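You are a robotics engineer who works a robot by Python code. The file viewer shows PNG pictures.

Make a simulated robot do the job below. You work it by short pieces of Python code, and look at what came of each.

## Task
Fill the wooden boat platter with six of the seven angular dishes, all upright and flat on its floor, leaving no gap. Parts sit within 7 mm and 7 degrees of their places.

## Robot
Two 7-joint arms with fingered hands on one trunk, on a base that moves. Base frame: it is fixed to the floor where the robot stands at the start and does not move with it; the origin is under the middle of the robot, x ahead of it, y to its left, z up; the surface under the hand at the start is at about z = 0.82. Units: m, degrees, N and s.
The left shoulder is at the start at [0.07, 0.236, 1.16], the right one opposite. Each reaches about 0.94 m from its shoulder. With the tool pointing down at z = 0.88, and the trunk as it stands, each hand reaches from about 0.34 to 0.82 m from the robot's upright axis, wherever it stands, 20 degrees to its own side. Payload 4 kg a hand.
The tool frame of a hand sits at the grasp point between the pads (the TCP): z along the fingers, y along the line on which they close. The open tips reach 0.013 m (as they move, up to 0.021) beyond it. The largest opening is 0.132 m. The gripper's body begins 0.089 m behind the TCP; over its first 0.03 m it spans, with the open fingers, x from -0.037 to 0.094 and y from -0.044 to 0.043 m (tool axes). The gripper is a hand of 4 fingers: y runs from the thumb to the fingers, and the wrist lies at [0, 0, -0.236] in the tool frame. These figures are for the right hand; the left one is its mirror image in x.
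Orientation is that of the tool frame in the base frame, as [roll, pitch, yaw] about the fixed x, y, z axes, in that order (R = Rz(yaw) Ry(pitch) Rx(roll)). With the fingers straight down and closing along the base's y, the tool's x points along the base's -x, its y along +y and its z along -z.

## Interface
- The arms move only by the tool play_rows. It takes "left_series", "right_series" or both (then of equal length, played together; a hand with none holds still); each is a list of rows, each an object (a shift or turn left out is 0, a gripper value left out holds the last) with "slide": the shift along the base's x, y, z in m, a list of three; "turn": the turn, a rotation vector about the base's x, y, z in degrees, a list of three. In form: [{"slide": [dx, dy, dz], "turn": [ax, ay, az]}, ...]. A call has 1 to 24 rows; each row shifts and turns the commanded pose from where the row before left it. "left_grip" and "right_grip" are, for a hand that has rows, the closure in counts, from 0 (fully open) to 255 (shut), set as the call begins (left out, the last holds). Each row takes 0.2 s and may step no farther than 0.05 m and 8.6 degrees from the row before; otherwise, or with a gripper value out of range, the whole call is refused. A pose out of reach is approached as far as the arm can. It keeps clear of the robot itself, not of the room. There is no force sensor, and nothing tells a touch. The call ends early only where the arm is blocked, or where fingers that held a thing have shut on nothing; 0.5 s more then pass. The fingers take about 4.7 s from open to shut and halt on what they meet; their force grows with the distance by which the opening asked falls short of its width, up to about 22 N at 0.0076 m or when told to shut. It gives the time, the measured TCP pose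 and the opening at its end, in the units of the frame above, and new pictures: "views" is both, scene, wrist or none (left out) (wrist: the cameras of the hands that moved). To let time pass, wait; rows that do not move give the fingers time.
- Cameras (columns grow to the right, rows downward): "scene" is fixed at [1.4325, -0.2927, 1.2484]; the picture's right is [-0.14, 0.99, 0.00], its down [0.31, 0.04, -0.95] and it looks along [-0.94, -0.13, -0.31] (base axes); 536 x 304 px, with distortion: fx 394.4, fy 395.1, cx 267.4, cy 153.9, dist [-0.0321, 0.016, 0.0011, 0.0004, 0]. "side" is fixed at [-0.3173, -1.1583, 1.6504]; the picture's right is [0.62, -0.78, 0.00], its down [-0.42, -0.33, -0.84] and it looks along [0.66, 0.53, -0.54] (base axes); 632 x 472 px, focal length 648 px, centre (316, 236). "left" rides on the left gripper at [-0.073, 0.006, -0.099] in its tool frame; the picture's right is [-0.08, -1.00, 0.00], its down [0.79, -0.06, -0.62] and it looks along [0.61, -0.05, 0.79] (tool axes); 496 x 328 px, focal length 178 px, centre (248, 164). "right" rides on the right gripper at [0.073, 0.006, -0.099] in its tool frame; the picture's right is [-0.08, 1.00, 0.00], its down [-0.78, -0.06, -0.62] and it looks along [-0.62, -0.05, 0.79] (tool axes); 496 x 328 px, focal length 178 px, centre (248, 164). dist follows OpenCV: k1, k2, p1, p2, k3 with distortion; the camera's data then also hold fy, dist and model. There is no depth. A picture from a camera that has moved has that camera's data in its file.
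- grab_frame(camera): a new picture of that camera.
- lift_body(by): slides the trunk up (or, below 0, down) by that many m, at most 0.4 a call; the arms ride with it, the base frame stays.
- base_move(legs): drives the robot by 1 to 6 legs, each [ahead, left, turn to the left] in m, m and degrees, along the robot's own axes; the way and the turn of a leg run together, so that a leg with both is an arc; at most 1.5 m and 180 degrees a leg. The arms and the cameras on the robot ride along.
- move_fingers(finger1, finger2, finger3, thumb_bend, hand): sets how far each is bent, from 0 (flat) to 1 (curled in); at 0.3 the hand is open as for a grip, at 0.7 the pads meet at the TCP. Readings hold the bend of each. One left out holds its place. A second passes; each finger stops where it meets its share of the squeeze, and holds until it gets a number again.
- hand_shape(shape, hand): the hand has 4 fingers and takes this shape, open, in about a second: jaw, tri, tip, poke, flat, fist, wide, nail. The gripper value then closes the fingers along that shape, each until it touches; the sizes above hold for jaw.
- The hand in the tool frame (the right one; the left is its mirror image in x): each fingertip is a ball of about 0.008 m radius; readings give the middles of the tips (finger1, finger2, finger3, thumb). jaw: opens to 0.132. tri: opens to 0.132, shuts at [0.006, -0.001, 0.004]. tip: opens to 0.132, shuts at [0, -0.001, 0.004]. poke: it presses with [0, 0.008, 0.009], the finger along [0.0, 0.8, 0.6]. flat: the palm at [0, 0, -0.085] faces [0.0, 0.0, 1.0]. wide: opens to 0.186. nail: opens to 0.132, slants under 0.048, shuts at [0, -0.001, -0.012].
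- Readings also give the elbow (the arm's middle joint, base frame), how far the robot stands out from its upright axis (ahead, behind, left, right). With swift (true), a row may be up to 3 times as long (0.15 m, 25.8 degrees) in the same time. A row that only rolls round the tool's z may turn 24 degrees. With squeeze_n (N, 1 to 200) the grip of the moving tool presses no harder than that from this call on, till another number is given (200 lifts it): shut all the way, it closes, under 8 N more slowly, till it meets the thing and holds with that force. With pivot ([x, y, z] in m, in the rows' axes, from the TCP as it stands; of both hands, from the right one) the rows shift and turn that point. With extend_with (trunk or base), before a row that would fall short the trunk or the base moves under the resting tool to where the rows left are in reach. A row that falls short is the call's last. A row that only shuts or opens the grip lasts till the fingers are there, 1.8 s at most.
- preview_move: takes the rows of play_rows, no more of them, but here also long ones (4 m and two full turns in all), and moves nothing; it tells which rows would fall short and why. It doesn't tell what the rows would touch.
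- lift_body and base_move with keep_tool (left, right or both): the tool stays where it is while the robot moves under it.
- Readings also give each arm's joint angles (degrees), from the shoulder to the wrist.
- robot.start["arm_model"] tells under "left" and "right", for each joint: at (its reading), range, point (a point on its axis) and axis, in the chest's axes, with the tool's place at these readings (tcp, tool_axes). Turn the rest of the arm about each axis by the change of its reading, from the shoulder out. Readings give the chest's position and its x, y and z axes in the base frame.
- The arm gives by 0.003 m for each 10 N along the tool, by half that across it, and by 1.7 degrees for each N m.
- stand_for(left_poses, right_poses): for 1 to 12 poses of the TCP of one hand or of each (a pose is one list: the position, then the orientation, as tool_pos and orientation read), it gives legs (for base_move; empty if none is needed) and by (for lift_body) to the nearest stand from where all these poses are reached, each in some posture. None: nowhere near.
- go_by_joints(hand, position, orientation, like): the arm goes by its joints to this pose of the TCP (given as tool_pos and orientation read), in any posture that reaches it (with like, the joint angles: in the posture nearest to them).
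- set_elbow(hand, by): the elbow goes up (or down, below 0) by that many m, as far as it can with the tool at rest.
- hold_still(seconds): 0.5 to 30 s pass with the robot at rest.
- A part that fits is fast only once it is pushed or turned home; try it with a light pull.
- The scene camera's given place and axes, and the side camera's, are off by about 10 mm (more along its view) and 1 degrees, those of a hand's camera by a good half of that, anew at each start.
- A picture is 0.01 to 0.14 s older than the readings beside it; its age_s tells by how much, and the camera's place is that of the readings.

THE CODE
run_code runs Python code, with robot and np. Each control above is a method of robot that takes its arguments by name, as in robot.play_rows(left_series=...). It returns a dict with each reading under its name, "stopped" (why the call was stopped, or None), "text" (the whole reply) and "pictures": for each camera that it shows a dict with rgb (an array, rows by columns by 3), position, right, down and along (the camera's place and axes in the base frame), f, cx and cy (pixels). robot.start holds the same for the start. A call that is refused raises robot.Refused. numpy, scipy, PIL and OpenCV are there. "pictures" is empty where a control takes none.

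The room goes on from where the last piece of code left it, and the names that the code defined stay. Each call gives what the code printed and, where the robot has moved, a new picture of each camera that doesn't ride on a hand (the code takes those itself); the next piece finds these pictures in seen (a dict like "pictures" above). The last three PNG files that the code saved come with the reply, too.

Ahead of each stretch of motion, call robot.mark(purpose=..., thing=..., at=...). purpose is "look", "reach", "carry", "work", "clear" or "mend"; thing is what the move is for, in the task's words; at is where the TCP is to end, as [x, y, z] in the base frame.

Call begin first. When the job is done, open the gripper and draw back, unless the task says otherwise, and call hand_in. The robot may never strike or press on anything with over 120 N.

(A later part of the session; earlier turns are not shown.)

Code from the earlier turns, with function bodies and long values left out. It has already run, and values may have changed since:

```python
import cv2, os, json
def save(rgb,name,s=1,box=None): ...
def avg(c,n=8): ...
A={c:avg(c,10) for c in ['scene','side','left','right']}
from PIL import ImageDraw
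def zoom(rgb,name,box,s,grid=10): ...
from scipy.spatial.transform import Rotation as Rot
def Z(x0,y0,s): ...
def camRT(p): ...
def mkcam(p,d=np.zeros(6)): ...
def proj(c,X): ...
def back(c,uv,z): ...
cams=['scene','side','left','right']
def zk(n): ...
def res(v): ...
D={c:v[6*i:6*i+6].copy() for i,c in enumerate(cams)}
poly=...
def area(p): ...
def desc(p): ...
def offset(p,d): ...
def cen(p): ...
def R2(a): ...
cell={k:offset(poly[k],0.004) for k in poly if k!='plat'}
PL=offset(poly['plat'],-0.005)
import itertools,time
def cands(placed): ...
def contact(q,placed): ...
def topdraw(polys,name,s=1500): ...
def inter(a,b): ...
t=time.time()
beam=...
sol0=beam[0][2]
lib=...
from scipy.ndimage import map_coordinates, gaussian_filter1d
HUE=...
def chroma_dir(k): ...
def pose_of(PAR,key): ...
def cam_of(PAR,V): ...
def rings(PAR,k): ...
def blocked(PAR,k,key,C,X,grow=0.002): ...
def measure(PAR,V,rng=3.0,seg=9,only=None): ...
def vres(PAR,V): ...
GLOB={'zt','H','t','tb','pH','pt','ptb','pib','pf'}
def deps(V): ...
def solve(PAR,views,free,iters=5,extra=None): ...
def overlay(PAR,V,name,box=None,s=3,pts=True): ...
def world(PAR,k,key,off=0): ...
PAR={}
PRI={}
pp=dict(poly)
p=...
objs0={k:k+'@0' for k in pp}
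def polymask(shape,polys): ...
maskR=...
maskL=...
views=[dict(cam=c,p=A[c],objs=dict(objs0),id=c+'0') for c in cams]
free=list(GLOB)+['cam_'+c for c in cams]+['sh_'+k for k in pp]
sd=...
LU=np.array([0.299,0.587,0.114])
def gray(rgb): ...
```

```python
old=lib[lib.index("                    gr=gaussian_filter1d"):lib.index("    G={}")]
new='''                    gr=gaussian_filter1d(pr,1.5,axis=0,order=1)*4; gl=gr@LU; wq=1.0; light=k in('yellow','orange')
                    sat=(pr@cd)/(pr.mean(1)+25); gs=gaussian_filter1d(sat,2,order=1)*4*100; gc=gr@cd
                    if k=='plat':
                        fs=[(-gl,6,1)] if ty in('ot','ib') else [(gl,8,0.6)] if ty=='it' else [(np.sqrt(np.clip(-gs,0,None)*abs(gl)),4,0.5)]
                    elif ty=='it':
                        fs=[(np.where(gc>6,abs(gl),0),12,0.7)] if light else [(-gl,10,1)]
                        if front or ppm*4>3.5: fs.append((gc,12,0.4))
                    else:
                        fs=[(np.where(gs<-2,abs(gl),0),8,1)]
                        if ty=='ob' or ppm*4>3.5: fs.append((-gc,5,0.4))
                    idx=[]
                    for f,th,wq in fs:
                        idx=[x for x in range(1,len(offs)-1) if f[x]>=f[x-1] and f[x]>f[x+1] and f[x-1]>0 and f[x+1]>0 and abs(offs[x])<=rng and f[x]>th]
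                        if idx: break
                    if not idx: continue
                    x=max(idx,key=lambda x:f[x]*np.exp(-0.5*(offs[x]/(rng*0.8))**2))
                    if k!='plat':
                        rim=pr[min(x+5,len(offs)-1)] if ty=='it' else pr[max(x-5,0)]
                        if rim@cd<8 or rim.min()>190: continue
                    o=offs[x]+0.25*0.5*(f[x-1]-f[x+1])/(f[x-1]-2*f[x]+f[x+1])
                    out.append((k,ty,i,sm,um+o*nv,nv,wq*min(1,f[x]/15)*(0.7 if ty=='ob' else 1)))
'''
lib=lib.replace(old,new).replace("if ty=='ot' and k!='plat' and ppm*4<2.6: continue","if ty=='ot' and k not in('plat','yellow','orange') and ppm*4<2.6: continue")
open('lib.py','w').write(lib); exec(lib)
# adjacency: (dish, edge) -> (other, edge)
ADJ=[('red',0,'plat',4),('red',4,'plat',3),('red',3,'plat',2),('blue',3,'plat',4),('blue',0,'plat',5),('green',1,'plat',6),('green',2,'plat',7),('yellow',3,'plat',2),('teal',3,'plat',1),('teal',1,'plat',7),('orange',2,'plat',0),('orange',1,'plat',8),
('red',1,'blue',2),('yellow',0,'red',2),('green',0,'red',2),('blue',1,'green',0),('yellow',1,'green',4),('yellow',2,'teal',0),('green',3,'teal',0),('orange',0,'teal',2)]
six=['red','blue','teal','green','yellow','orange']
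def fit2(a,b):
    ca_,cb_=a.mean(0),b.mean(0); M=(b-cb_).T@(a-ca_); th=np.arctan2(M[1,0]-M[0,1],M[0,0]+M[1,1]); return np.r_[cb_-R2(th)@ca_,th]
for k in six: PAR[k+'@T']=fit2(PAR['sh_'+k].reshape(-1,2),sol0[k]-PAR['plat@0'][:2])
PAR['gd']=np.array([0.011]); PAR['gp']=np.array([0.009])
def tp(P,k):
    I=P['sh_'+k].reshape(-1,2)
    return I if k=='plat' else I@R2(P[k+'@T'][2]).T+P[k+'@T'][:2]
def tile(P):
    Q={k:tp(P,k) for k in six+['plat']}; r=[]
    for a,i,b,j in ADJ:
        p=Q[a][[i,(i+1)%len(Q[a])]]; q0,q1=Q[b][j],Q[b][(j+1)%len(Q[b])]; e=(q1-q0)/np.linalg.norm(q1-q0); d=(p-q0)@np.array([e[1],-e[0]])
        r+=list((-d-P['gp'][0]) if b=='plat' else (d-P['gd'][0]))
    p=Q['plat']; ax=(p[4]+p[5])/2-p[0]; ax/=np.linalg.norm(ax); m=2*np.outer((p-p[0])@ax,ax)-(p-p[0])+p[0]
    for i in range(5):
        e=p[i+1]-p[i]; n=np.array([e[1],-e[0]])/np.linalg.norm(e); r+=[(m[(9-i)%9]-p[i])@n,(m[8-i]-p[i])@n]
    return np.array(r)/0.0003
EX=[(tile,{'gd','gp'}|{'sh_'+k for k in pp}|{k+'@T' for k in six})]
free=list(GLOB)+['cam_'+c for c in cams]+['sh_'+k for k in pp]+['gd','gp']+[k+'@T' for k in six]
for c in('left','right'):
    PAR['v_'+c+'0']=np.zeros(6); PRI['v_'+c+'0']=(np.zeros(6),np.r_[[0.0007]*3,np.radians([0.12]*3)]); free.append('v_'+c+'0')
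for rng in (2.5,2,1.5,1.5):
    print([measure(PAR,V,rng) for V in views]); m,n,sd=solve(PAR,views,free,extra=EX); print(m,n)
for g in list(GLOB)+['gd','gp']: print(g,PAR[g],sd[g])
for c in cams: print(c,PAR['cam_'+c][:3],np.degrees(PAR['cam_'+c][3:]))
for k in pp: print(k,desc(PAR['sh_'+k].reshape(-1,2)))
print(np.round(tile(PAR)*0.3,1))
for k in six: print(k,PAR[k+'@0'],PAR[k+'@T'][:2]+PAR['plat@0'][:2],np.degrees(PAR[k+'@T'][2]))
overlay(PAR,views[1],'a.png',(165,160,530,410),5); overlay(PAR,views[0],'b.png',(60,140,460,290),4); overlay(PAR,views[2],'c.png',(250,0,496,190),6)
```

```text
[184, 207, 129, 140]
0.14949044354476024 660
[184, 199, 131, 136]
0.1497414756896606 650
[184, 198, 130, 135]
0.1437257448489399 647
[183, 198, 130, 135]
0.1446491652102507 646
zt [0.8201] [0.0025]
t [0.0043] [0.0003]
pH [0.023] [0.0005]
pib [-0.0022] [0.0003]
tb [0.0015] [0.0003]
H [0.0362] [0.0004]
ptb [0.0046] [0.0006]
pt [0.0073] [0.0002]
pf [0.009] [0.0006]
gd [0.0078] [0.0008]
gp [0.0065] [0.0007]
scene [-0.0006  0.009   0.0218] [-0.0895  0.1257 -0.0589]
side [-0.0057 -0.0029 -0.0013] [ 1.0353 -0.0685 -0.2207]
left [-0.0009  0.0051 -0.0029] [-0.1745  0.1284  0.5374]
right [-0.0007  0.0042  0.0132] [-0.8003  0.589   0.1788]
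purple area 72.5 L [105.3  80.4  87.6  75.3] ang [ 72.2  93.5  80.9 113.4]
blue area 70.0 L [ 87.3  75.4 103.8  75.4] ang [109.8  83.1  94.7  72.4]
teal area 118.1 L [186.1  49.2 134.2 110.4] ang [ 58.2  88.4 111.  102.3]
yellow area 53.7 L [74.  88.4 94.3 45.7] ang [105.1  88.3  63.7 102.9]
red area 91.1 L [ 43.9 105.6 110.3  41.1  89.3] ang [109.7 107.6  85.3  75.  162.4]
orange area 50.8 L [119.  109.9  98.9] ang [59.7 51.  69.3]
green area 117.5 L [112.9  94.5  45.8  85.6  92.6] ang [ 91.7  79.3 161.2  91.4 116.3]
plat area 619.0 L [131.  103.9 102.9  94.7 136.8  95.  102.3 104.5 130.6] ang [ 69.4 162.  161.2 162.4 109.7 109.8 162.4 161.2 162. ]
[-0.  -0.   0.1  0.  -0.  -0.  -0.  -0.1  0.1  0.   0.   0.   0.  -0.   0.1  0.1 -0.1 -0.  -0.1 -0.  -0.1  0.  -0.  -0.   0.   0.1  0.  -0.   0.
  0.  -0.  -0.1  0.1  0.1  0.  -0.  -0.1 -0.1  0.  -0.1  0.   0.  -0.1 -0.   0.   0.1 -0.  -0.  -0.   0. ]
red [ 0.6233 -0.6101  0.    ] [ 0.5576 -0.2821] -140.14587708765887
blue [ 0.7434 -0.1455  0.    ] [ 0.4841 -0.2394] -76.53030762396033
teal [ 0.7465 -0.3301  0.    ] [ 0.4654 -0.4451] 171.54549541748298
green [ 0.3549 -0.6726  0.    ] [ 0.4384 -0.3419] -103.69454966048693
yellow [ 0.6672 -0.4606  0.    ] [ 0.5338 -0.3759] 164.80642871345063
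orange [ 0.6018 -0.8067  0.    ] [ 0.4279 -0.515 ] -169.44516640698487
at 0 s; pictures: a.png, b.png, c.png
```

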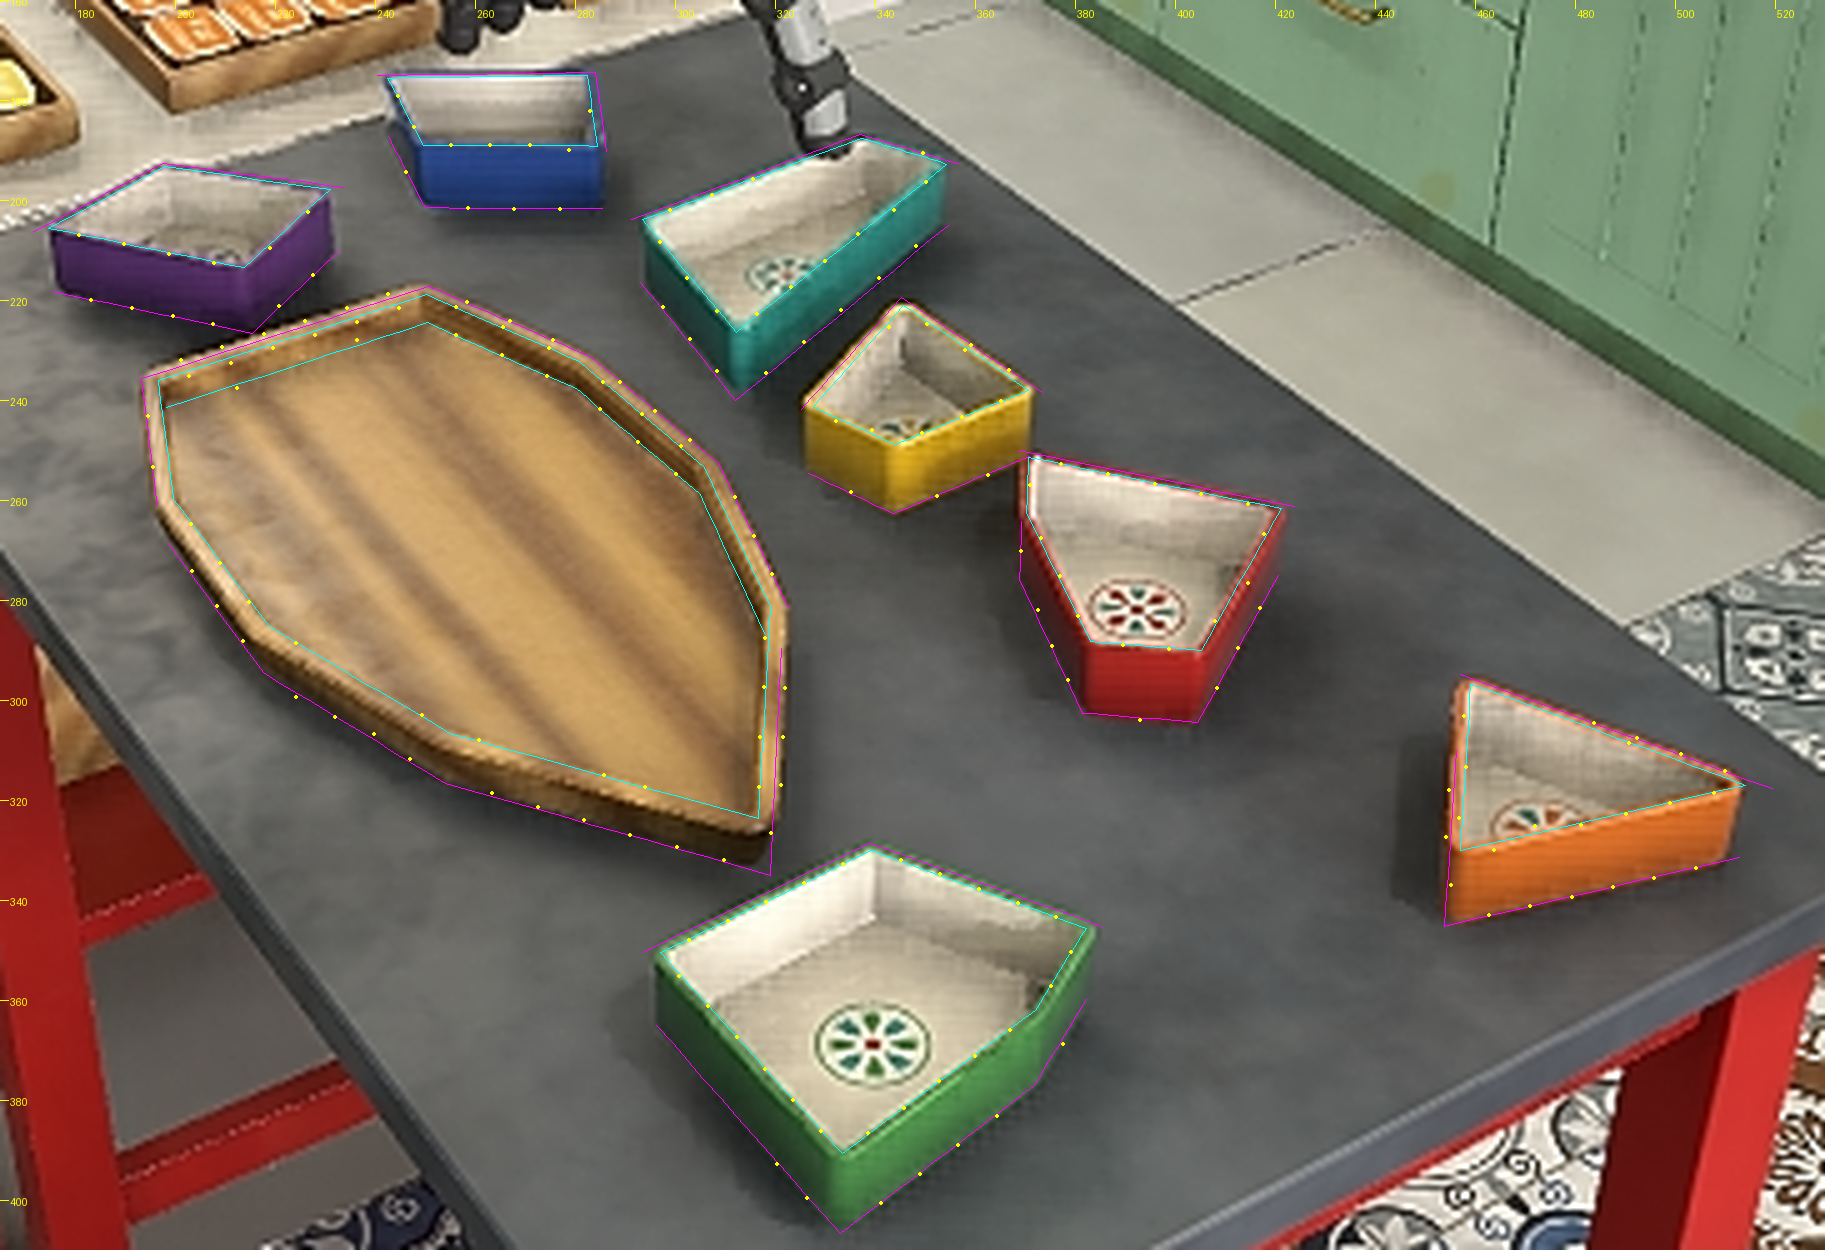

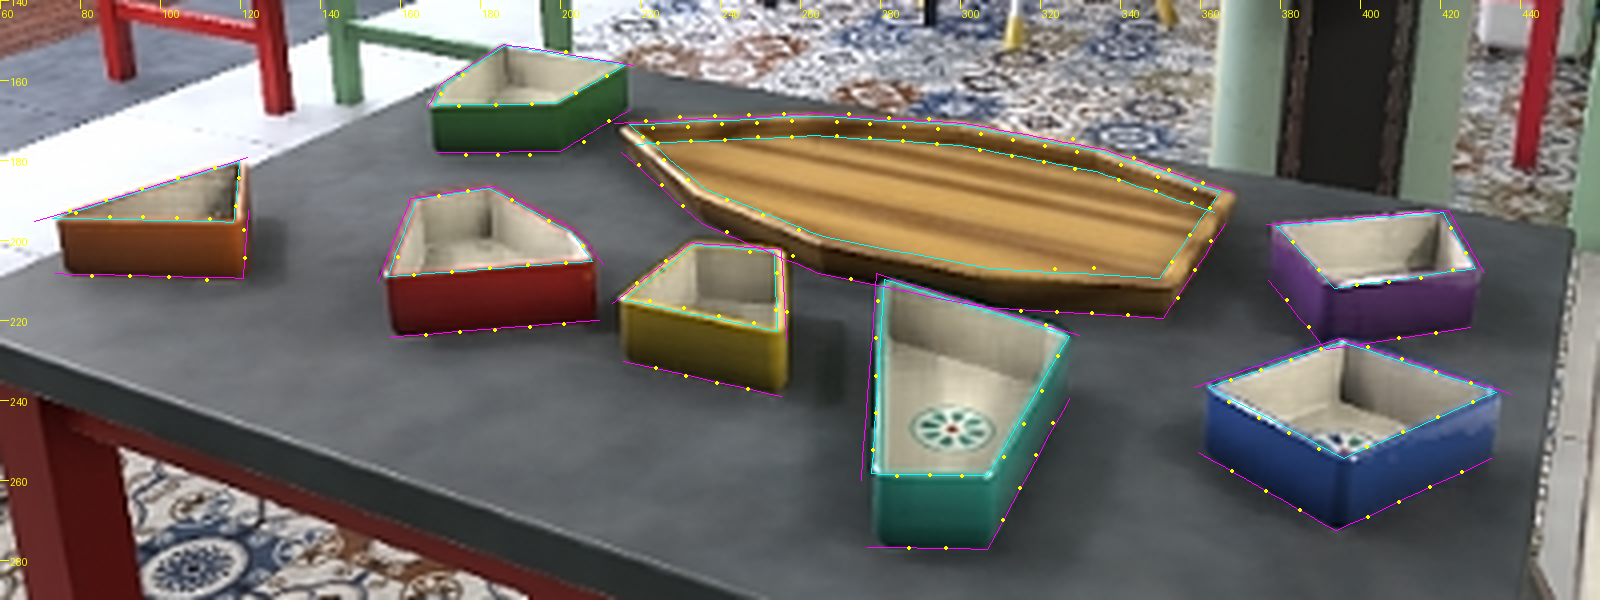

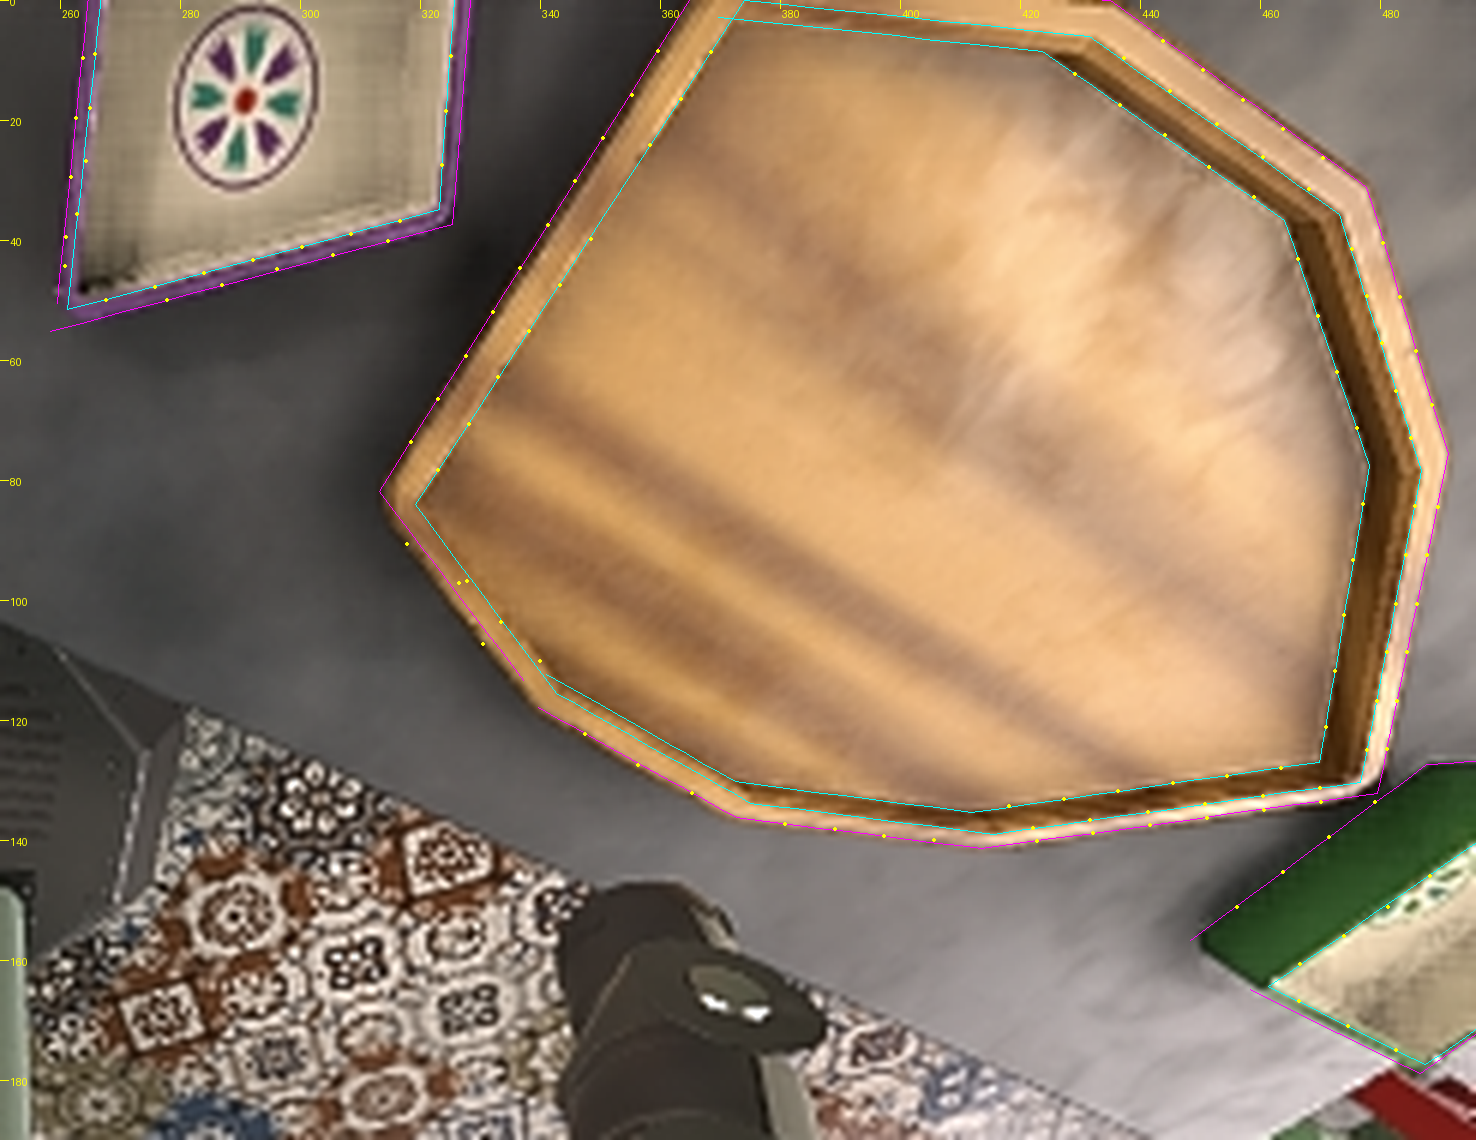

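```python
def Rtool(o): return Rot.from_euler('xyz',o,degrees=True).as_matrix()
def tips_world(rd,h): return np.array(rd[h+'_fingertips'])@Rtool(rd[h+'_orientation']).T+np.array(rd[h+'_tool_pos'])
def draw_tips(V,rd,hands,name,box=None,s=3):
    img=V['p']['rgb']; box=box or (0,0,img.shape[1],img.shape[0]); im=zoom(np.clip(255*(img/255.)**0.7,0,255),name,box,s,grid=20); d=ImageDraw.Draw(im)
    for c,cl in((cam_of(PAR,V),(0,255,255)),(mkcam(V['p']),(255,0,0))):
      for h in hands:
        for X in tips_world(rd,h):
            v_=X-c['t']; D_=np.linalg.norm(v_); v_/=D_; a=np.cross(v_,[0,0,1.]); a/=np.linalg.norm(a); b=np.cross(v_,a); th=np.linspace(0,2*np.pi,40)
            d.line([tuple((u-np.array(box[:2]))*s) for u in proj(c,X+0.008*(np.outer(np.cos(th),a)+np.outer(np.sin(th),b)))],fill=cl)
    im.save(name)
draw_tips(views[2],robot.start,['left'],'a.png'); draw_tips(views[3],robot.start,['right'],'b.png'); draw_tips(views[0],robot.start,['left','right'],'c.png',(190,30,500,110),6)
def edge(p,i):
    a,b=p[i],p[(i+1)%len(p)]; e=(b-a)/np.linalg.norm(b-a); return a,b,e,np.array([e[1],-e[0]])
def grasp_local(k,fe,te,lat=0.):
    O=offset(PAR['sh_'+k].reshape(-1,2),0.003); a,b,e,n=edge(O,fe)
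    if te is None:
        c=(a+b)/2+lat*e-0.0015*n; return c,np.degrees(np.arctan2(n[1],n[0])),0.003,(c@e,c@n)
    a2,b2,e2,n2=edge(O,te); o=lat*e; s1=(a-o)@n; s2=((a2-o)@n2)/(n@n2)
    pf,pt=o+s1*n,o+s2*n
    return (pf+pt)/2,np.degrees(np.arctan2(n[1],n[0])),s1-s2,((pf-a)@e,(b-pf)@e,(pt-a2)@e2,(b2-pt)@e2)
GR=dict(blue=(3,1,0.),red=(2,0,-0.007),teal=(2,0,0.),green=(1,4,0.),yellow=(3,None,0.),orange=(2,None,0.))
poses={}
for k,g in GR.items():
    c,phi,w,info=grasp_local(k,*g); T=PAR[k+'@T']
    p0=PAR[k+'@0'][:2]+c; p1=PAR['plat@0'][:2]+T[:2]+R2(T[2])@c
    poses[k]=[[*p0,0.855,180,0,(phi+90+180)%360-180],[*p1,0.864,180,0,(phi+90+np.degrees(T[2])+180)%360-180]]
    print(k,p0,p1,'delta',round(phi-90),round(phi-90+np.degrees(T[2])),'w',round(w,4),np.round(info,4))
r=robot.stand_for(left_poses=[[float(x) for x in p] for p in poses['blue']],right_poses=[[float(x) for x in p] for k in six if k!='blue' for p in poses[k]]); print(r['text'])
```

```text
blue [ 0.7439 -0.1458] [ 0.4839 -0.2399] delta 57 -19 w 0.1007 [0.0545 0.0271 0.06   0.0216]
red [ 0.619  -0.6189] [ 0.5553 -0.2726] delta -72 -212 w 0.1184 [0.0432 0.0742 0.0133 0.035 ]
teal [ 0.747  -0.3284] [ 0.4647 -0.4467] delta -15 156 w 0.0855 [0.079  0.0597 0.0901 0.1044]
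green [ 0.3553 -0.6694] [ 0.4414 -0.343 ] delta -188 -291 w 0.1097 [0.0705 0.0281 0.0484 0.049 ]
yellow [ 0.6222 -0.4607] [ 0.5773 -0.3876] delta 88 253 w 0.003 [0.0015 0.0449]
orange [ 0.5831 -0.778 ] [ 0.4516 -0.5398] delta 26 -144 w 0.003 [0.0045 0.034 ]
legs: [[0.225, -0.3, 0.0]]
by: 0.2
at 0 s; pictures: scene, side, a.png, b.png, c.png
```

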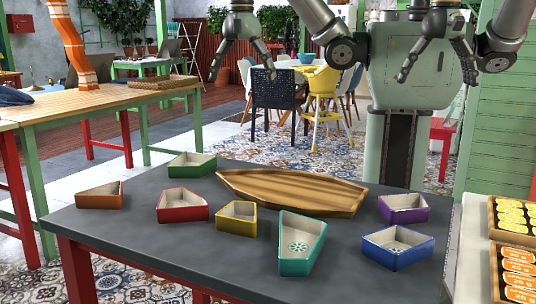

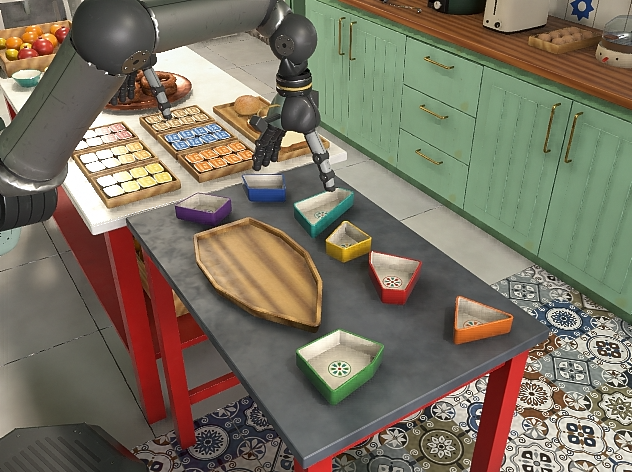

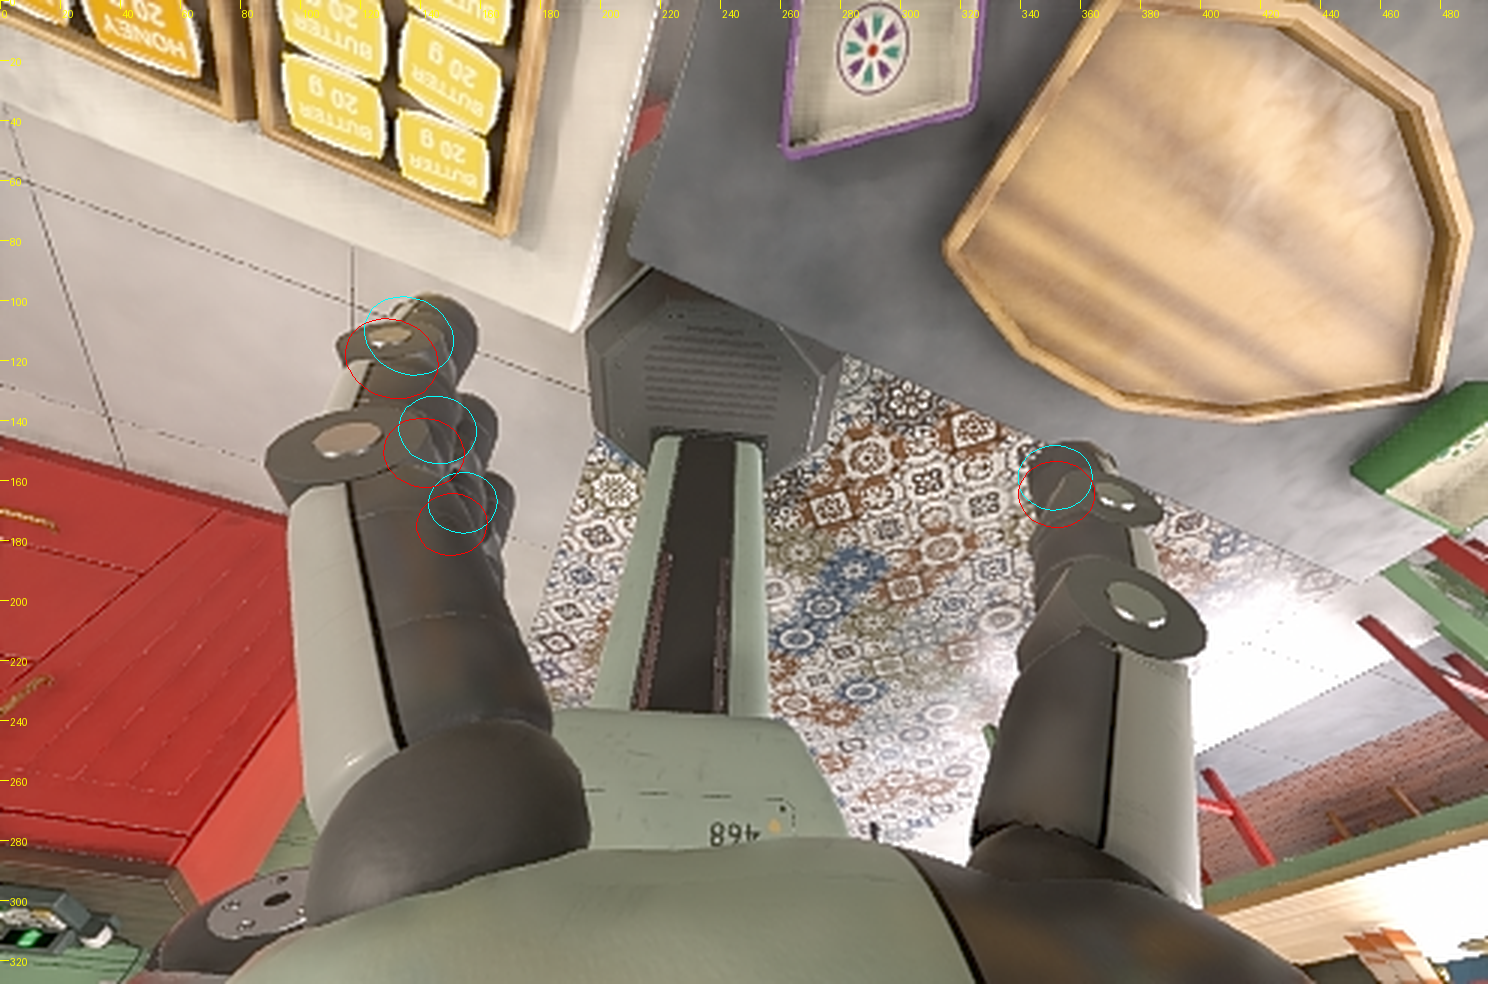

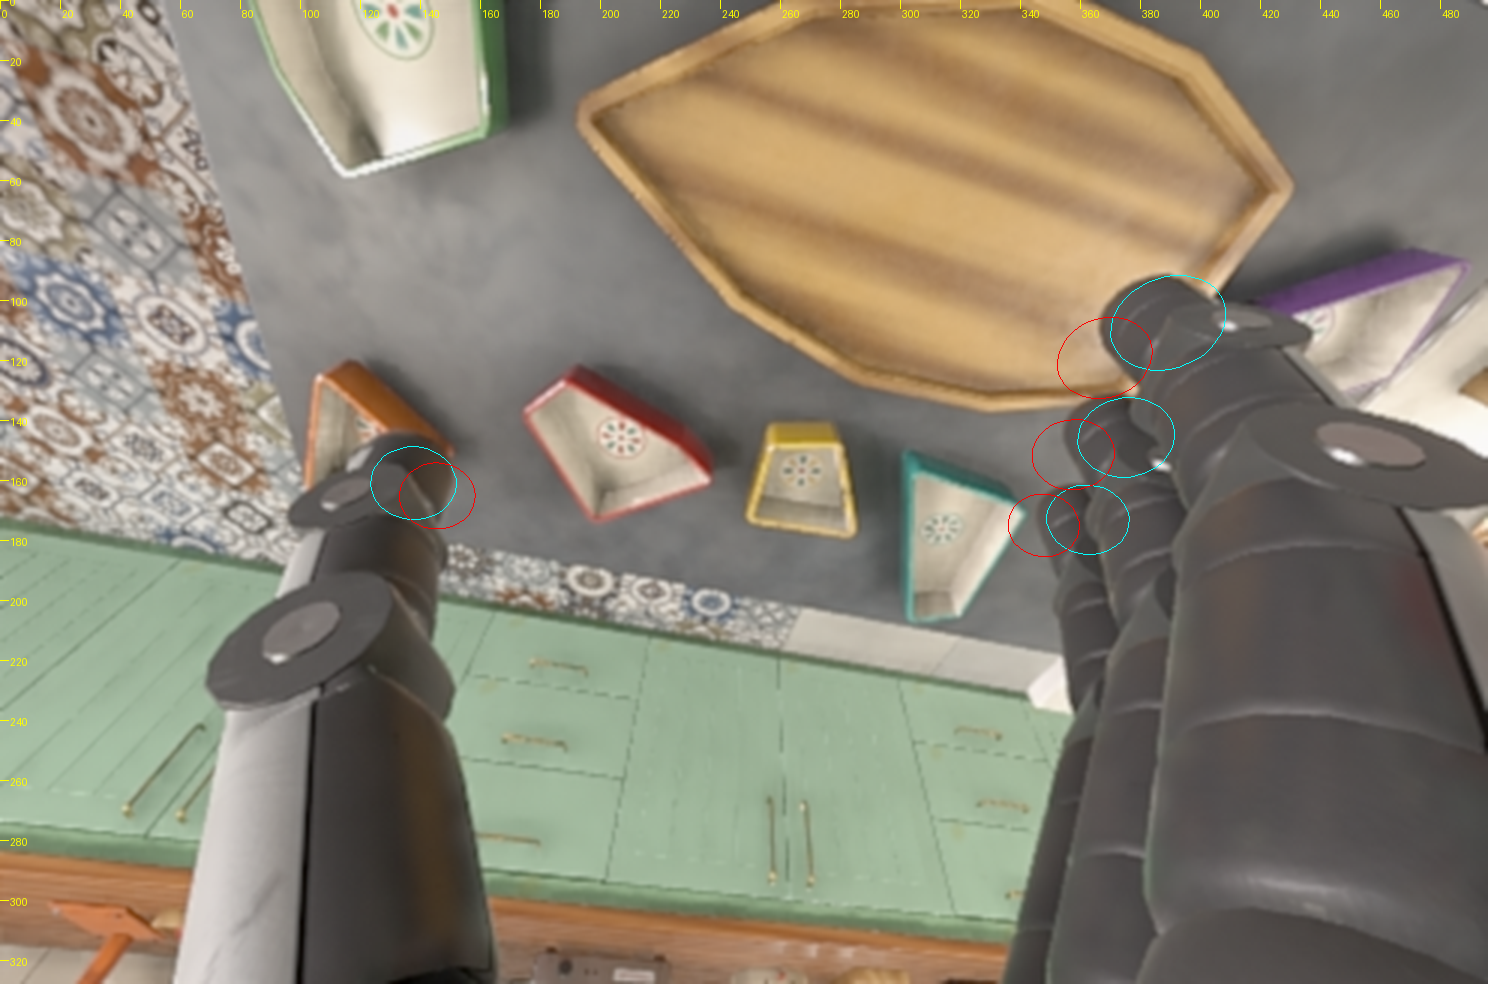

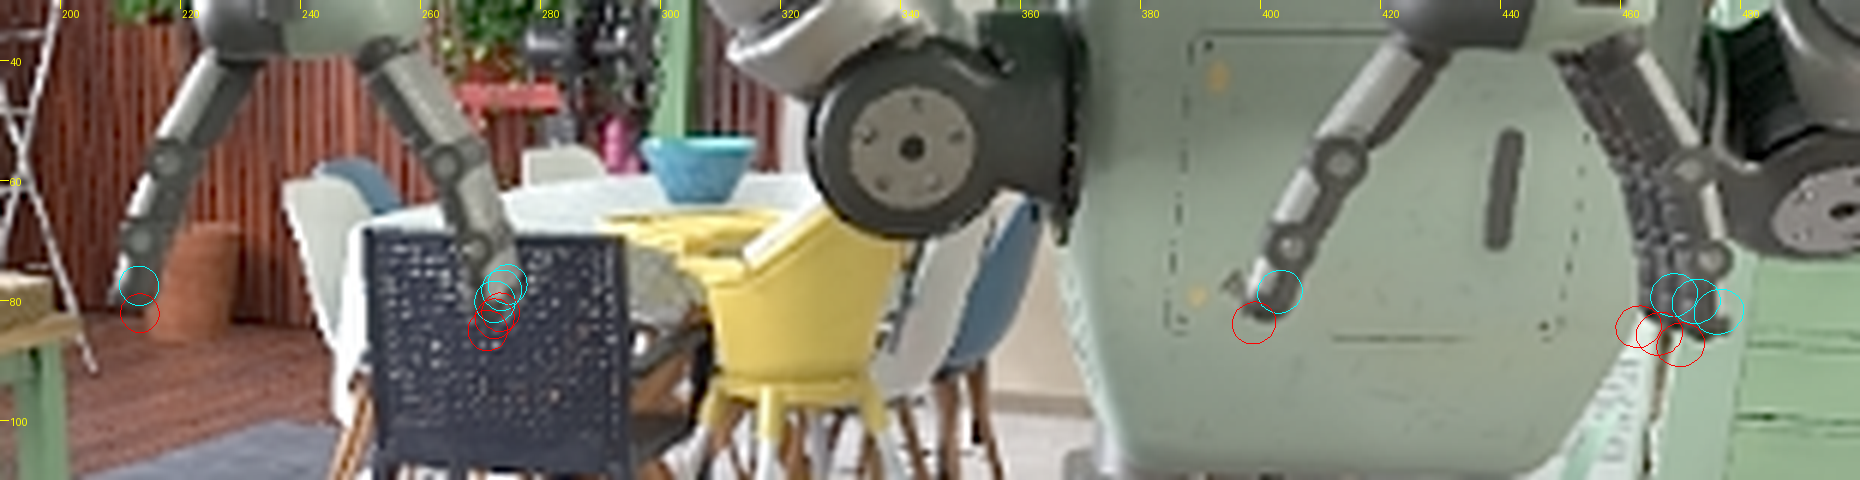

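```python
AM=robot.start['arm_model']
def rod(a,th):
    K=np.array([[0,-a[2],a[1]],[a[2],0,-a[0]],[-a[1],a[0],0]]); return np.eye(3)+np.sin(th)*K+(1-np.cos(th))*K@K
MM={h:dict(at=np.array(m['at']),rg=np.array(m['range']),pt=np.array(m['point']),ax=np.array(m['axis'])/np.linalg.norm(m['axis'],axis=1)[:,None],tcp=np.array(m['tcp']),Rt=np.array(m['tool_axes']).T) for h,m in AM.items()}
def fk(h,q):
    m=MM[h]; R=np.eye(3); t=np.zeros(3); pts=[]; axs=[]
    for i in range(7):
        pts.append(R@m['pt'][i]+t); axs.append(R@m['ax'][i])
        Ri=rod(m['ax'][i],np.radians(q[i]-m['at'][i])); t=t+R@(m['pt'][i]-Ri@m['pt'][i]); R=R@Ri
    p=R@m['tcp']+t; pts=np.array(pts); axs=np.array(axs)
    return p,R@m['Rt'],np.r_[np.cross(axs,p-pts).T,axs.T],pts
def ik(h,p,R,q,it=40,cen_=0.05):
    m=MM[h]; q=q.copy(); mid=m['rg'].mean(1); hw=(m['rg'][:,1]-m['rg'][:,0])/2
    for i in range(it):
        p0,R0,J,_=fk(h,q); e=np.r_[p-p0,0.3*Rot.from_matrix(R@R0.T).as_rotvec()]; J=J*np.r_[1,1,1,.3,.3,.3][:,None]
        u=(q-mid)/hw; W=np.diag(np.clip(1.02-u**8,0.02,1)); Jp=W@J.T@np.linalg.inv(J@W@J.T+1e-5*np.eye(6))
        dq=Jp@e+(np.eye(7)-Jp@J)@(-cen_*u**5)*(i<it-4); q=np.clip(q+np.clip(np.degrees(dq),-15,15),m['rg'][:,0],m['rg'][:,1])
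    p0,R0,J,pts=fk(h,q); return q,np.linalg.norm(np.r_[p-p0,0.3*Rot.from_matrix(R@R0.T).as_rotvec()]),pts[3]
def Rd(delta): return Rtool([180,0,180+delta])
seq={'left':[('blue',0,57),('blue',1,-19)],'right':[('red',0,-72),('red',1,148),('teal',0,-15),('teal',1,156),('green',0,172),('green',1,69),('orange',0,26),('orange',1,-144),('yellow',0,88),('yellow',1,-107)]}
def sim(stand,seq,verbose=True):
    ch=np.array([0.0038,-0.0025,1.1597])+stand
    for h in seq:
        q=MM[h]['at'].copy(); p=MM[h]['tcp'].copy(); d=0
        for k,i,dl in seq[h]:
            p1=np.array(poses[k][i][:3])-ch; worst=0
            for s in np.linspace(0,1,16)[1:]:
                q,e,el=ik(h,p+(p1+[0,0,0.07]-p)*s,Rd(d+(dl-d)*s),q,10); worst=max(worst,e)
            q,e,el=ik(h,p1,Rd(dl),q,20); p=p1+[0,0,0.07]; d=dl
            print(h,k,i,dl,np.round(q),'err',round(e,3),round(worst,3),'elbow',np.round(el+ch,2))
for st in ([0.05,-0.2,0],[0.1,-0.25,0.1]):
    print(st); sim(np.array(st),seq)
for k in six:
    for i in (0,1):
        r=robot.stand_for(**{('left' if k=='blue' else 'right')+'_poses':[[float(x) for x in poses[k][i]]]}); print(k,i,r['text'].replace('\n',' '))
```

```text
[0.05, -0.2, 0]
left blue 0 57 [  99.  -11. -138.   31.  -68.   47.  -75.] err 0.0 0.0 elbow [ 0.46 -0.05  1.19]
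left blue 1 -19 [ 114.    2. -114.  105.  -61.   18.  -97.] err 0.0 0.0 elbow [0.44 0.02 1.29]
right red 0 -72 [-55. 138.  28.  87. -54.  27. 112.] err 0.0 0.0 elbow [ 0.36 -0.66  1.29]
right red 1 148 [-66. 147.  66. 104. -69.  14. -65.] err 0.116 0.095 elbow [ 0.41 -0.6   1.28]
right teal 0 -15 [-66. 147.  53.  64. -64.  29.  70.] err 0.243 0.233 elbow [ 0.41 -0.6   1.27]
right teal 1 156 [-48. 137.  39. 129. -57.  11. -79.] err 0.0 0.201 elbow [ 0.34 -0.66  1.32]
right green 0 172 [   8.  119.  -30.  132.  -57.    9. -137.] err 0.0 0.0 elbow [ 0.12 -0.75  1.32]
right green 1 69 [-64. 147.  63. 131. -67.   9.  25.] err 0.0 0.0 elbow [ 0.4  -0.6   1.28]
right orange 0 26 [-51. 131.  13.  75. -51.  35.  -5.] err 0.0 0.0 elbow [ 0.32 -0.69  1.28]
right orange 1 -144 [-66. 111.  66. 127. -84.   5. 172.] err 0.151 0.161 elbow [ 0.26 -0.75  1.21]
right yellow 0 88 [-64. 146.  48.  93. -62.  20. -32.] err 0.0 0.076 elbow [ 0.4  -0.61  1.28]
right yellow 1 -107 [-66. 147.  60. 103. -69.  15. 172.] err 0.021 0.001 elbow [ 0.41 -0.6   1.27]
[0.1, -0.25, 0.1]
left blue 0 57 [  93.    8. -120.   58.  -66.   18.  -70.] err 0.0 0.0 elbow [0.52 0.   1.26]
left blue 1 -19 [ 100.    9. -117.  115.  -63.   -1.  -96.] err 0.0 0.0 elbow [0.51 0.01 1.31]
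right red 0 -72 [-61. 141.  22.  99. -39.  15. 125.] err 0.0 0.0 elbow [ 0.43 -0.7   1.37]
right red 1 148 [-66. 147.  59. 111. -57.   3. -53.] err 0.209 0.165 elbow [ 0.46 -0.65  1.37]
right teal 0 -15 [-66. 147.  50.  77. -52.  20.  84.] err 0.276 0.238 elbow [ 0.46 -0.65  1.37]
right teal 1 156 [-66. 147.  39. 132. -49.  -7. -69.] err 0.0 0.212 elbow [ 0.46 -0.66  1.36]
right green 0 172 [ -61.   76.   43.  136.  -82.  -17. -138.] err 0.0 0.092 elbow [ 0.13 -0.83  1.21]
right green 1 69 [-66. 147.  55. 133. -57.  -8.  36.] err 0.127 0.072 elbow [ 0.46 -0.65  1.37]
right orange 0 26 [-56. 127.  11.  90. -40.  20.   5.] err 0.0 0.035 elbow [ 0.36 -0.76  1.36]
right orange 1 -144 [-66. 122.  47. 134. -65. -10. 172.] err 0.221 0.227 elbow [ 0.36 -0.77  1.32]
right yellow 0 88 [-66. 147.  41. 102. -49.  10. -19.] err 0.061 0.146 elbow [ 0.46 -0.66  1.36]
right yellow 1 -107 [-66. 147.  56. 110. -61.   3. 172.] err 0.132 0.095 elbow [ 0.46 -0.65  1.37]
red 0 legs: [[0.075, -0.075, 0.0]] by: 0.0
red 1 legs: [] by: 0.0
blue 0 legs: [[0.15, -0.225, 0.0]] by: 0.0
blue 1 legs: [[0.075, -0.075, 0.0]] by: 0.0
teal 0 legs: [[0.075, 0.0, 0.0], [0.0, 0.0, 15.0]] by: 0.0
teal 1 legs: [] by: 0.0
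green 0 legs: [] by: 0.0
green 1 legs: [] by: 0.0
yellow 0 legs: [[0.075, 0.0, 0.0]] by: 0.0
yellow 1 legs: [] by: 0.0
orange 0 legs: [[0.15, -0.15, 0.0]] by: 0.0
orange 1 legs: [] by: 0.0
at 0 s; pictures: scene, side
```

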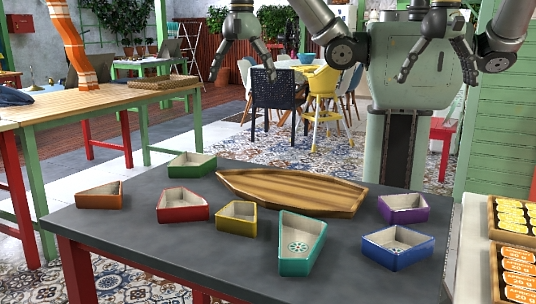

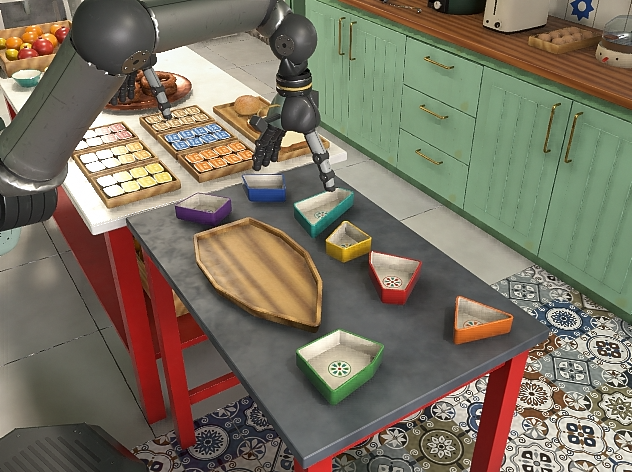

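```python
GR['orange']=(1,None,0.)
def mkposes():
  for k,g in GR.items():
    c,phi,w,info=grasp_local(k,*g); T=PAR[k+'@T']
    p0=PAR[k+'@0'][:2]+c; p1=PAR['plat@0'][:2]+T[:2]+R2(T[2])@c
    poses[k]=[[*p0,0.855,180,0,(phi+90+180)%360-180],[*p1,0.864,180,0,(phi+90+np.degrees(T[2])+180)%360-180]]
mkposes()
seqR=[('blue',0,57),('blue',1,-19),('red',0,-72),('red',1,148),('teal',0,-15),('teal',1,156),('green',0,172),('green',1,69),('orange',0,-85),('orange',1,105),('yellow',0,88),('yellow',1,-107)]
def Rz(a): return Rot.from_euler('z',a,degrees=True).as_matrix()
def swivel(h,p,R,q):
    out=[]; m=MM[h]
    for sg in(1,-1):
        x=q.copy(); prev=None; last=None
        for i in range(60):
            for _ in range(4):
                p0,R0,J,pts=fk(h,x); x=x+np.degrees(np.linalg.pinv(J)@np.r_[p-p0,Rot.from_matrix(R@R0.T).as_rotvec()])
            if np.any(x[:6]<m['rg'][:6,0]-.5) or np.any(x[:6]>m['rg'][:6,1]+.5): break
            last=(x.copy(),pts[3]); n=np.linalg.svd(J)[2][-1]
            n=n*sg*np.sign(n[0]) if prev is None else n*np.sign(n@prev)
            prev=n; x=x+4*n
        out.append(last)
    return out
def sim2(bx,by,hd,lz,seqR):
    h='right'; ch=np.array([bx,by,1.16+lz]); Rb=Rz(hd); q=MM[h]['at'].copy(); p=MM[h]['tcp'].copy(); d=0
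    for k,i,dl in seqR:
        p1=Rb.T@(np.array(poses[k][i][:3])-ch); worst=0; d1=dl-hd
        for s in np.linspace(0,1,16)[1:]:
            q,e,el=ik(h,p+(p1+[0,0,0.07]-p)*s,Rd(d+(d1-d)*s),q,10); worst=max(worst,e)
        q,e,el=ik(h,p1,Rd(d1),q,20); p=p1+[0,0,0.07]; d=d1
        sw=swivel(h,p1,Rd(d1),q)
        print(k,i,dl,np.round(q),'err',round(e,3),round(worst,3),'elbow',np.round(Rb@el+ch,2),'q7,elbowz',[(round(x[0][6]),round(x[1][2]+ch[2],2)) for x in sw if x is not None])
for st in ([-0.02,-0.17,30,0],[-0.02,-0.17,35,0.08],[-0.03,-0.17,40,0.1]):
    print(st); sim2(*st,seqR)
```

```text
[-0.02, -0.17, 30, 0]
blue 0 57 [-66. 147.  36.  58. -58.  39.   9.] err 0.084 0.076 elbow [ 0.49 -0.35  1.26] q7,elbowz []
blue 1 -19 [-40. 129.  28. 130. -57.  11. 114.] err 0.0 0.037 elbow [ 0.43 -0.48  1.32] q7,elbowz [(118, np.float64(1.39)), (111, np.float64(1.22))]
red 0 -72 [ -6. 114. -31.  84. -55.  28.  99.] err 0.0 0.0 elbow [ 0.35 -0.6   1.29] q7,elbowz [(84, np.float64(1.19)), (158, np.float64(1.3))]
red 1 148 [-37. 132.  16. 117. -51.  17. -65.] err 0.0 0.0 elbow [ 0.42 -0.48  1.33] q7,elbowz [(-58, np.float64(1.39)), (-73, np.float64(1.21))]
teal 0 -15 [-59. 139.  19.  69. -50.  38.  72.] err 0.0 0.0 elbow [ 0.48 -0.41  1.28] q7,elbowz [(88, np.float64(1.31)), (60, np.float64(1.24))]
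teal 1 156 [ 14. 123. -37. 133. -54.  10. -95.] err 0.0 0.0 elbow [ 0.29 -0.61  1.33] q7,elbowz [(-98, np.float64(1.21)), (-88, np.float64(1.43))]
green 0 172 [  51.  140.  -87.  121.  -55.   13. -157.] err 0.0 0.0 elbow [ 0.11 -0.65  1.32] q7,elbowz [(-163, np.float64(1.2)), (-122, np.float64(1.27))]
green 1 69 [ -9. 117.  -3. 140. -61.   7.  15.] err 0.0 0.0 elbow [ 0.36 -0.58  1.31] q7,elbowz [(13, np.float64(1.2)), (18, np.float64(1.42))]
orange 0 -85 [-48. 109. -25.  37. -34.  62. 102.] err 0.0 0.0 elbow [ 0.4  -0.58  1.21] q7,elbowz [(174, np.float64(1.17)), (88, np.float64(1.18))]
orange 1 105 [ 39. 131. -65. 139. -56.   8. -58.] err 0.0 0.0 elbow [ 0.19 -0.64  1.33] q7,elbowz [(-60, np.float64(1.21)), (-53, np.float64(1.44))]
yellow 0 88 [-22. 119.  -8.  99. -54.  22. -38.] err 0.0 0.0 elbow [ 0.38 -0.56  1.3 ] q7,elbowz [(-49, np.float64(1.19)), (-15, np.float64(1.38))]
yellow 1 -107 [-25. 109.  13. 111. -71.  12. 166.] err 0.0 0.0 elbow [ 0.38 -0.58  1.26] q7,elbowz [(183, np.float64(1.4)), (163, np.float64(1.21))]
[-0.02, -0.17, 35, 0.08]
blue 0 57 [-66. 147.  21.  65. -37.  37.  23.] err 0.071 0.013 elbow [ 0.5  -0.31  1.34] q7,elbowz []
blue 1 -19 [-47. 125.  18. 129. -49.  -1. 112.] err 0.0 0.0 elbow [ 0.47 -0.45  1.36] q7,elbowz [(118, np.float64(1.43)), (108, np.float64(1.28))]
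red 0 -72 [  6. 107. -50.  81. -49.  23.  98.] err 0.0 0.0 elbow [ 0.37 -0.59  1.32] q7,elbowz [(78, np.float64(1.2)), (157, np.float64(1.33))]
red 1 148 [-42. 128.   7. 117. -42.   8. -66.] err 0.0 0.0 elbow [ 0.46 -0.45  1.38] q7,elbowz [(-57, np.float64(1.43)), (-74, np.float64(1.28))]
teal 0 -15 [-62. 135.   8.  73. -33.  35.  82.] err 0.0 0.0 elbow [ 0.5  -0.39  1.33] q7,elbowz [(102, np.float64(1.35)), (71, np.float64(1.31))]
teal 1 156 [  5. 121. -52. 130. -37.   0. -97.] err 0.0 0.0 elbow [ 0.35 -0.57  1.4 ] q7,elbowz [(-105, np.float64(1.21)), (-87, np.float64(1.45))]
green 0 172 [  22.  131. -103.  117.  -12.   11. -148.] err 0.0 0.0 elbow [ 0.26 -0.6   1.43] q7,elbowz [(-171, np.float64(1.21)), (-123, np.float64(1.32))]
green 1 69 [  5. 101. -29. 138. -66.  -9.   8.] err 0.0 0.0 elbow [ 0.38 -0.59  1.3 ] q7,elbowz [(7, np.float64(1.21)), (16, np.float64(1.46))]
orange 0 -85 [-60. 100. -27.  34.  -5.  61. 124.] err 0.0 0.0 elbow [ 0.41 -0.58  1.24] q7,elbowz [(141, np.float64(1.23)), (114, np.float64(1.23))]
orange 1 105 [  9. 130. -75. 135. -20.  -2. -59.] err 0.0 0.0 elbow [ 0.31 -0.57  1.44] q7,elbowz [(-69, np.float64(1.21)), (-49, np.float64(1.41))]
yellow 0 88 [-16. 106. -17.  97. -55.  12. -43.] err 0.0 0.0 elbow [ 0.4  -0.57  1.32] q7,elbowz [(-53, np.float64(1.22)), (-7, np.float64(1.4))]
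yellow 1 -107 [-12.  97.  -7. 109. -70.   0. 162.] err 0.0 0.0 elbow [ 0.4  -0.58  1.27] q7,elbowz [(159, np.float64(1.23)), (188, np.float64(1.44))]
[-0.03, -0.17, 40, 0.1]
blue 0 57 [-66. 147.   9.  67. -25.  38.  30.] err 0.049 0.0 elbow [ 0.5  -0.27  1.35] q7,elbowz []
blue 1 -19 [-43. 118.  10. 128. -50.  -4. 109.] err 0.0 0.0 elbow [ 0.47 -0.45  1.36] q7,elbowz [(117, np.float64(1.45)), (105, np.float64(1.28))]
red 0 -72 [ 15. 107. -67.  79. -42.  25.  99.] err 0.0 0.0 elbow [ 0.38 -0.57  1.34] q7,elbowz [(73, np.float64(1.2)), (156, np.float64(1.33))]
red 1 148 [-38. 122.  -1. 117. -41.   5. -68.] err 0.0 0.0 elbow [ 0.47 -0.44  1.39] q7,elbowz [(-77, np.float64(1.27)), (-56, np.float64(1.45))]
teal 0 -15 [-62. 129.   5.  72. -32.  33.  80.] err 0.0 0.0 elbow [ 0.5  -0.38  1.34] q7,elbowz [(115, np.float64(1.35)), (69, np.float64(1.31))]
teal 1 156 [  4. 123. -62. 128. -27.  -0. -99.] err 0.0 0.0 elbow [ 0.37 -0.54  1.43] q7,elbowz [(-111, np.float64(1.21)), (-85, np.float64(1.43))]
green 0 172 [   8.  125. -110.  113.    9.   12. -141.] err 0.0 0.0 elbow [ 0.34 -0.56  1.43] q7,elbowz [(-172, np.float64(1.28)), (-122, np.float64(1.32))]
green 1 69 [  1. 112. -40. 136. -47. -10.   5.] err 0.0 0.0 elbow [ 0.4  -0.54  1.37] q7,elbowz [(1, np.float64(1.21)), (14, np.float64(1.46))]
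orange 0 -85 [-66.  93. -36.  30.   6.  64. 136.] err 0.086 0.0 elbow [ 0.4  -0.57  1.24] q7,elbowz []
orange 1 105 [-21. 132. -76. 132.  10.  -2. -56.] err 0.0 0.252 elbow [ 0.41 -0.47  1.46] q7,elbowz [(-74, np.float64(1.22)), (-47, np.float64(1.37))]
yellow 0 88 [-11. 111. -35.  97. -42.  16. -39.] err 0.0 0.0 elbow [ 0.42 -0.53  1.36] q7,elbowz [(-58, np.float64(1.2)), (1, np.float64(1.38))]
yellow 1 -107 [ 19. 100. -45. 109. -63.   1. 160.] err 0.0 0.0 elbow [ 0.4  -0.57  1.31] q7,elbowz [(154, np.float64(1.21)), (190, np.float64(1.44))]
at 0 s; pictures: none, as the robot has not moved
```

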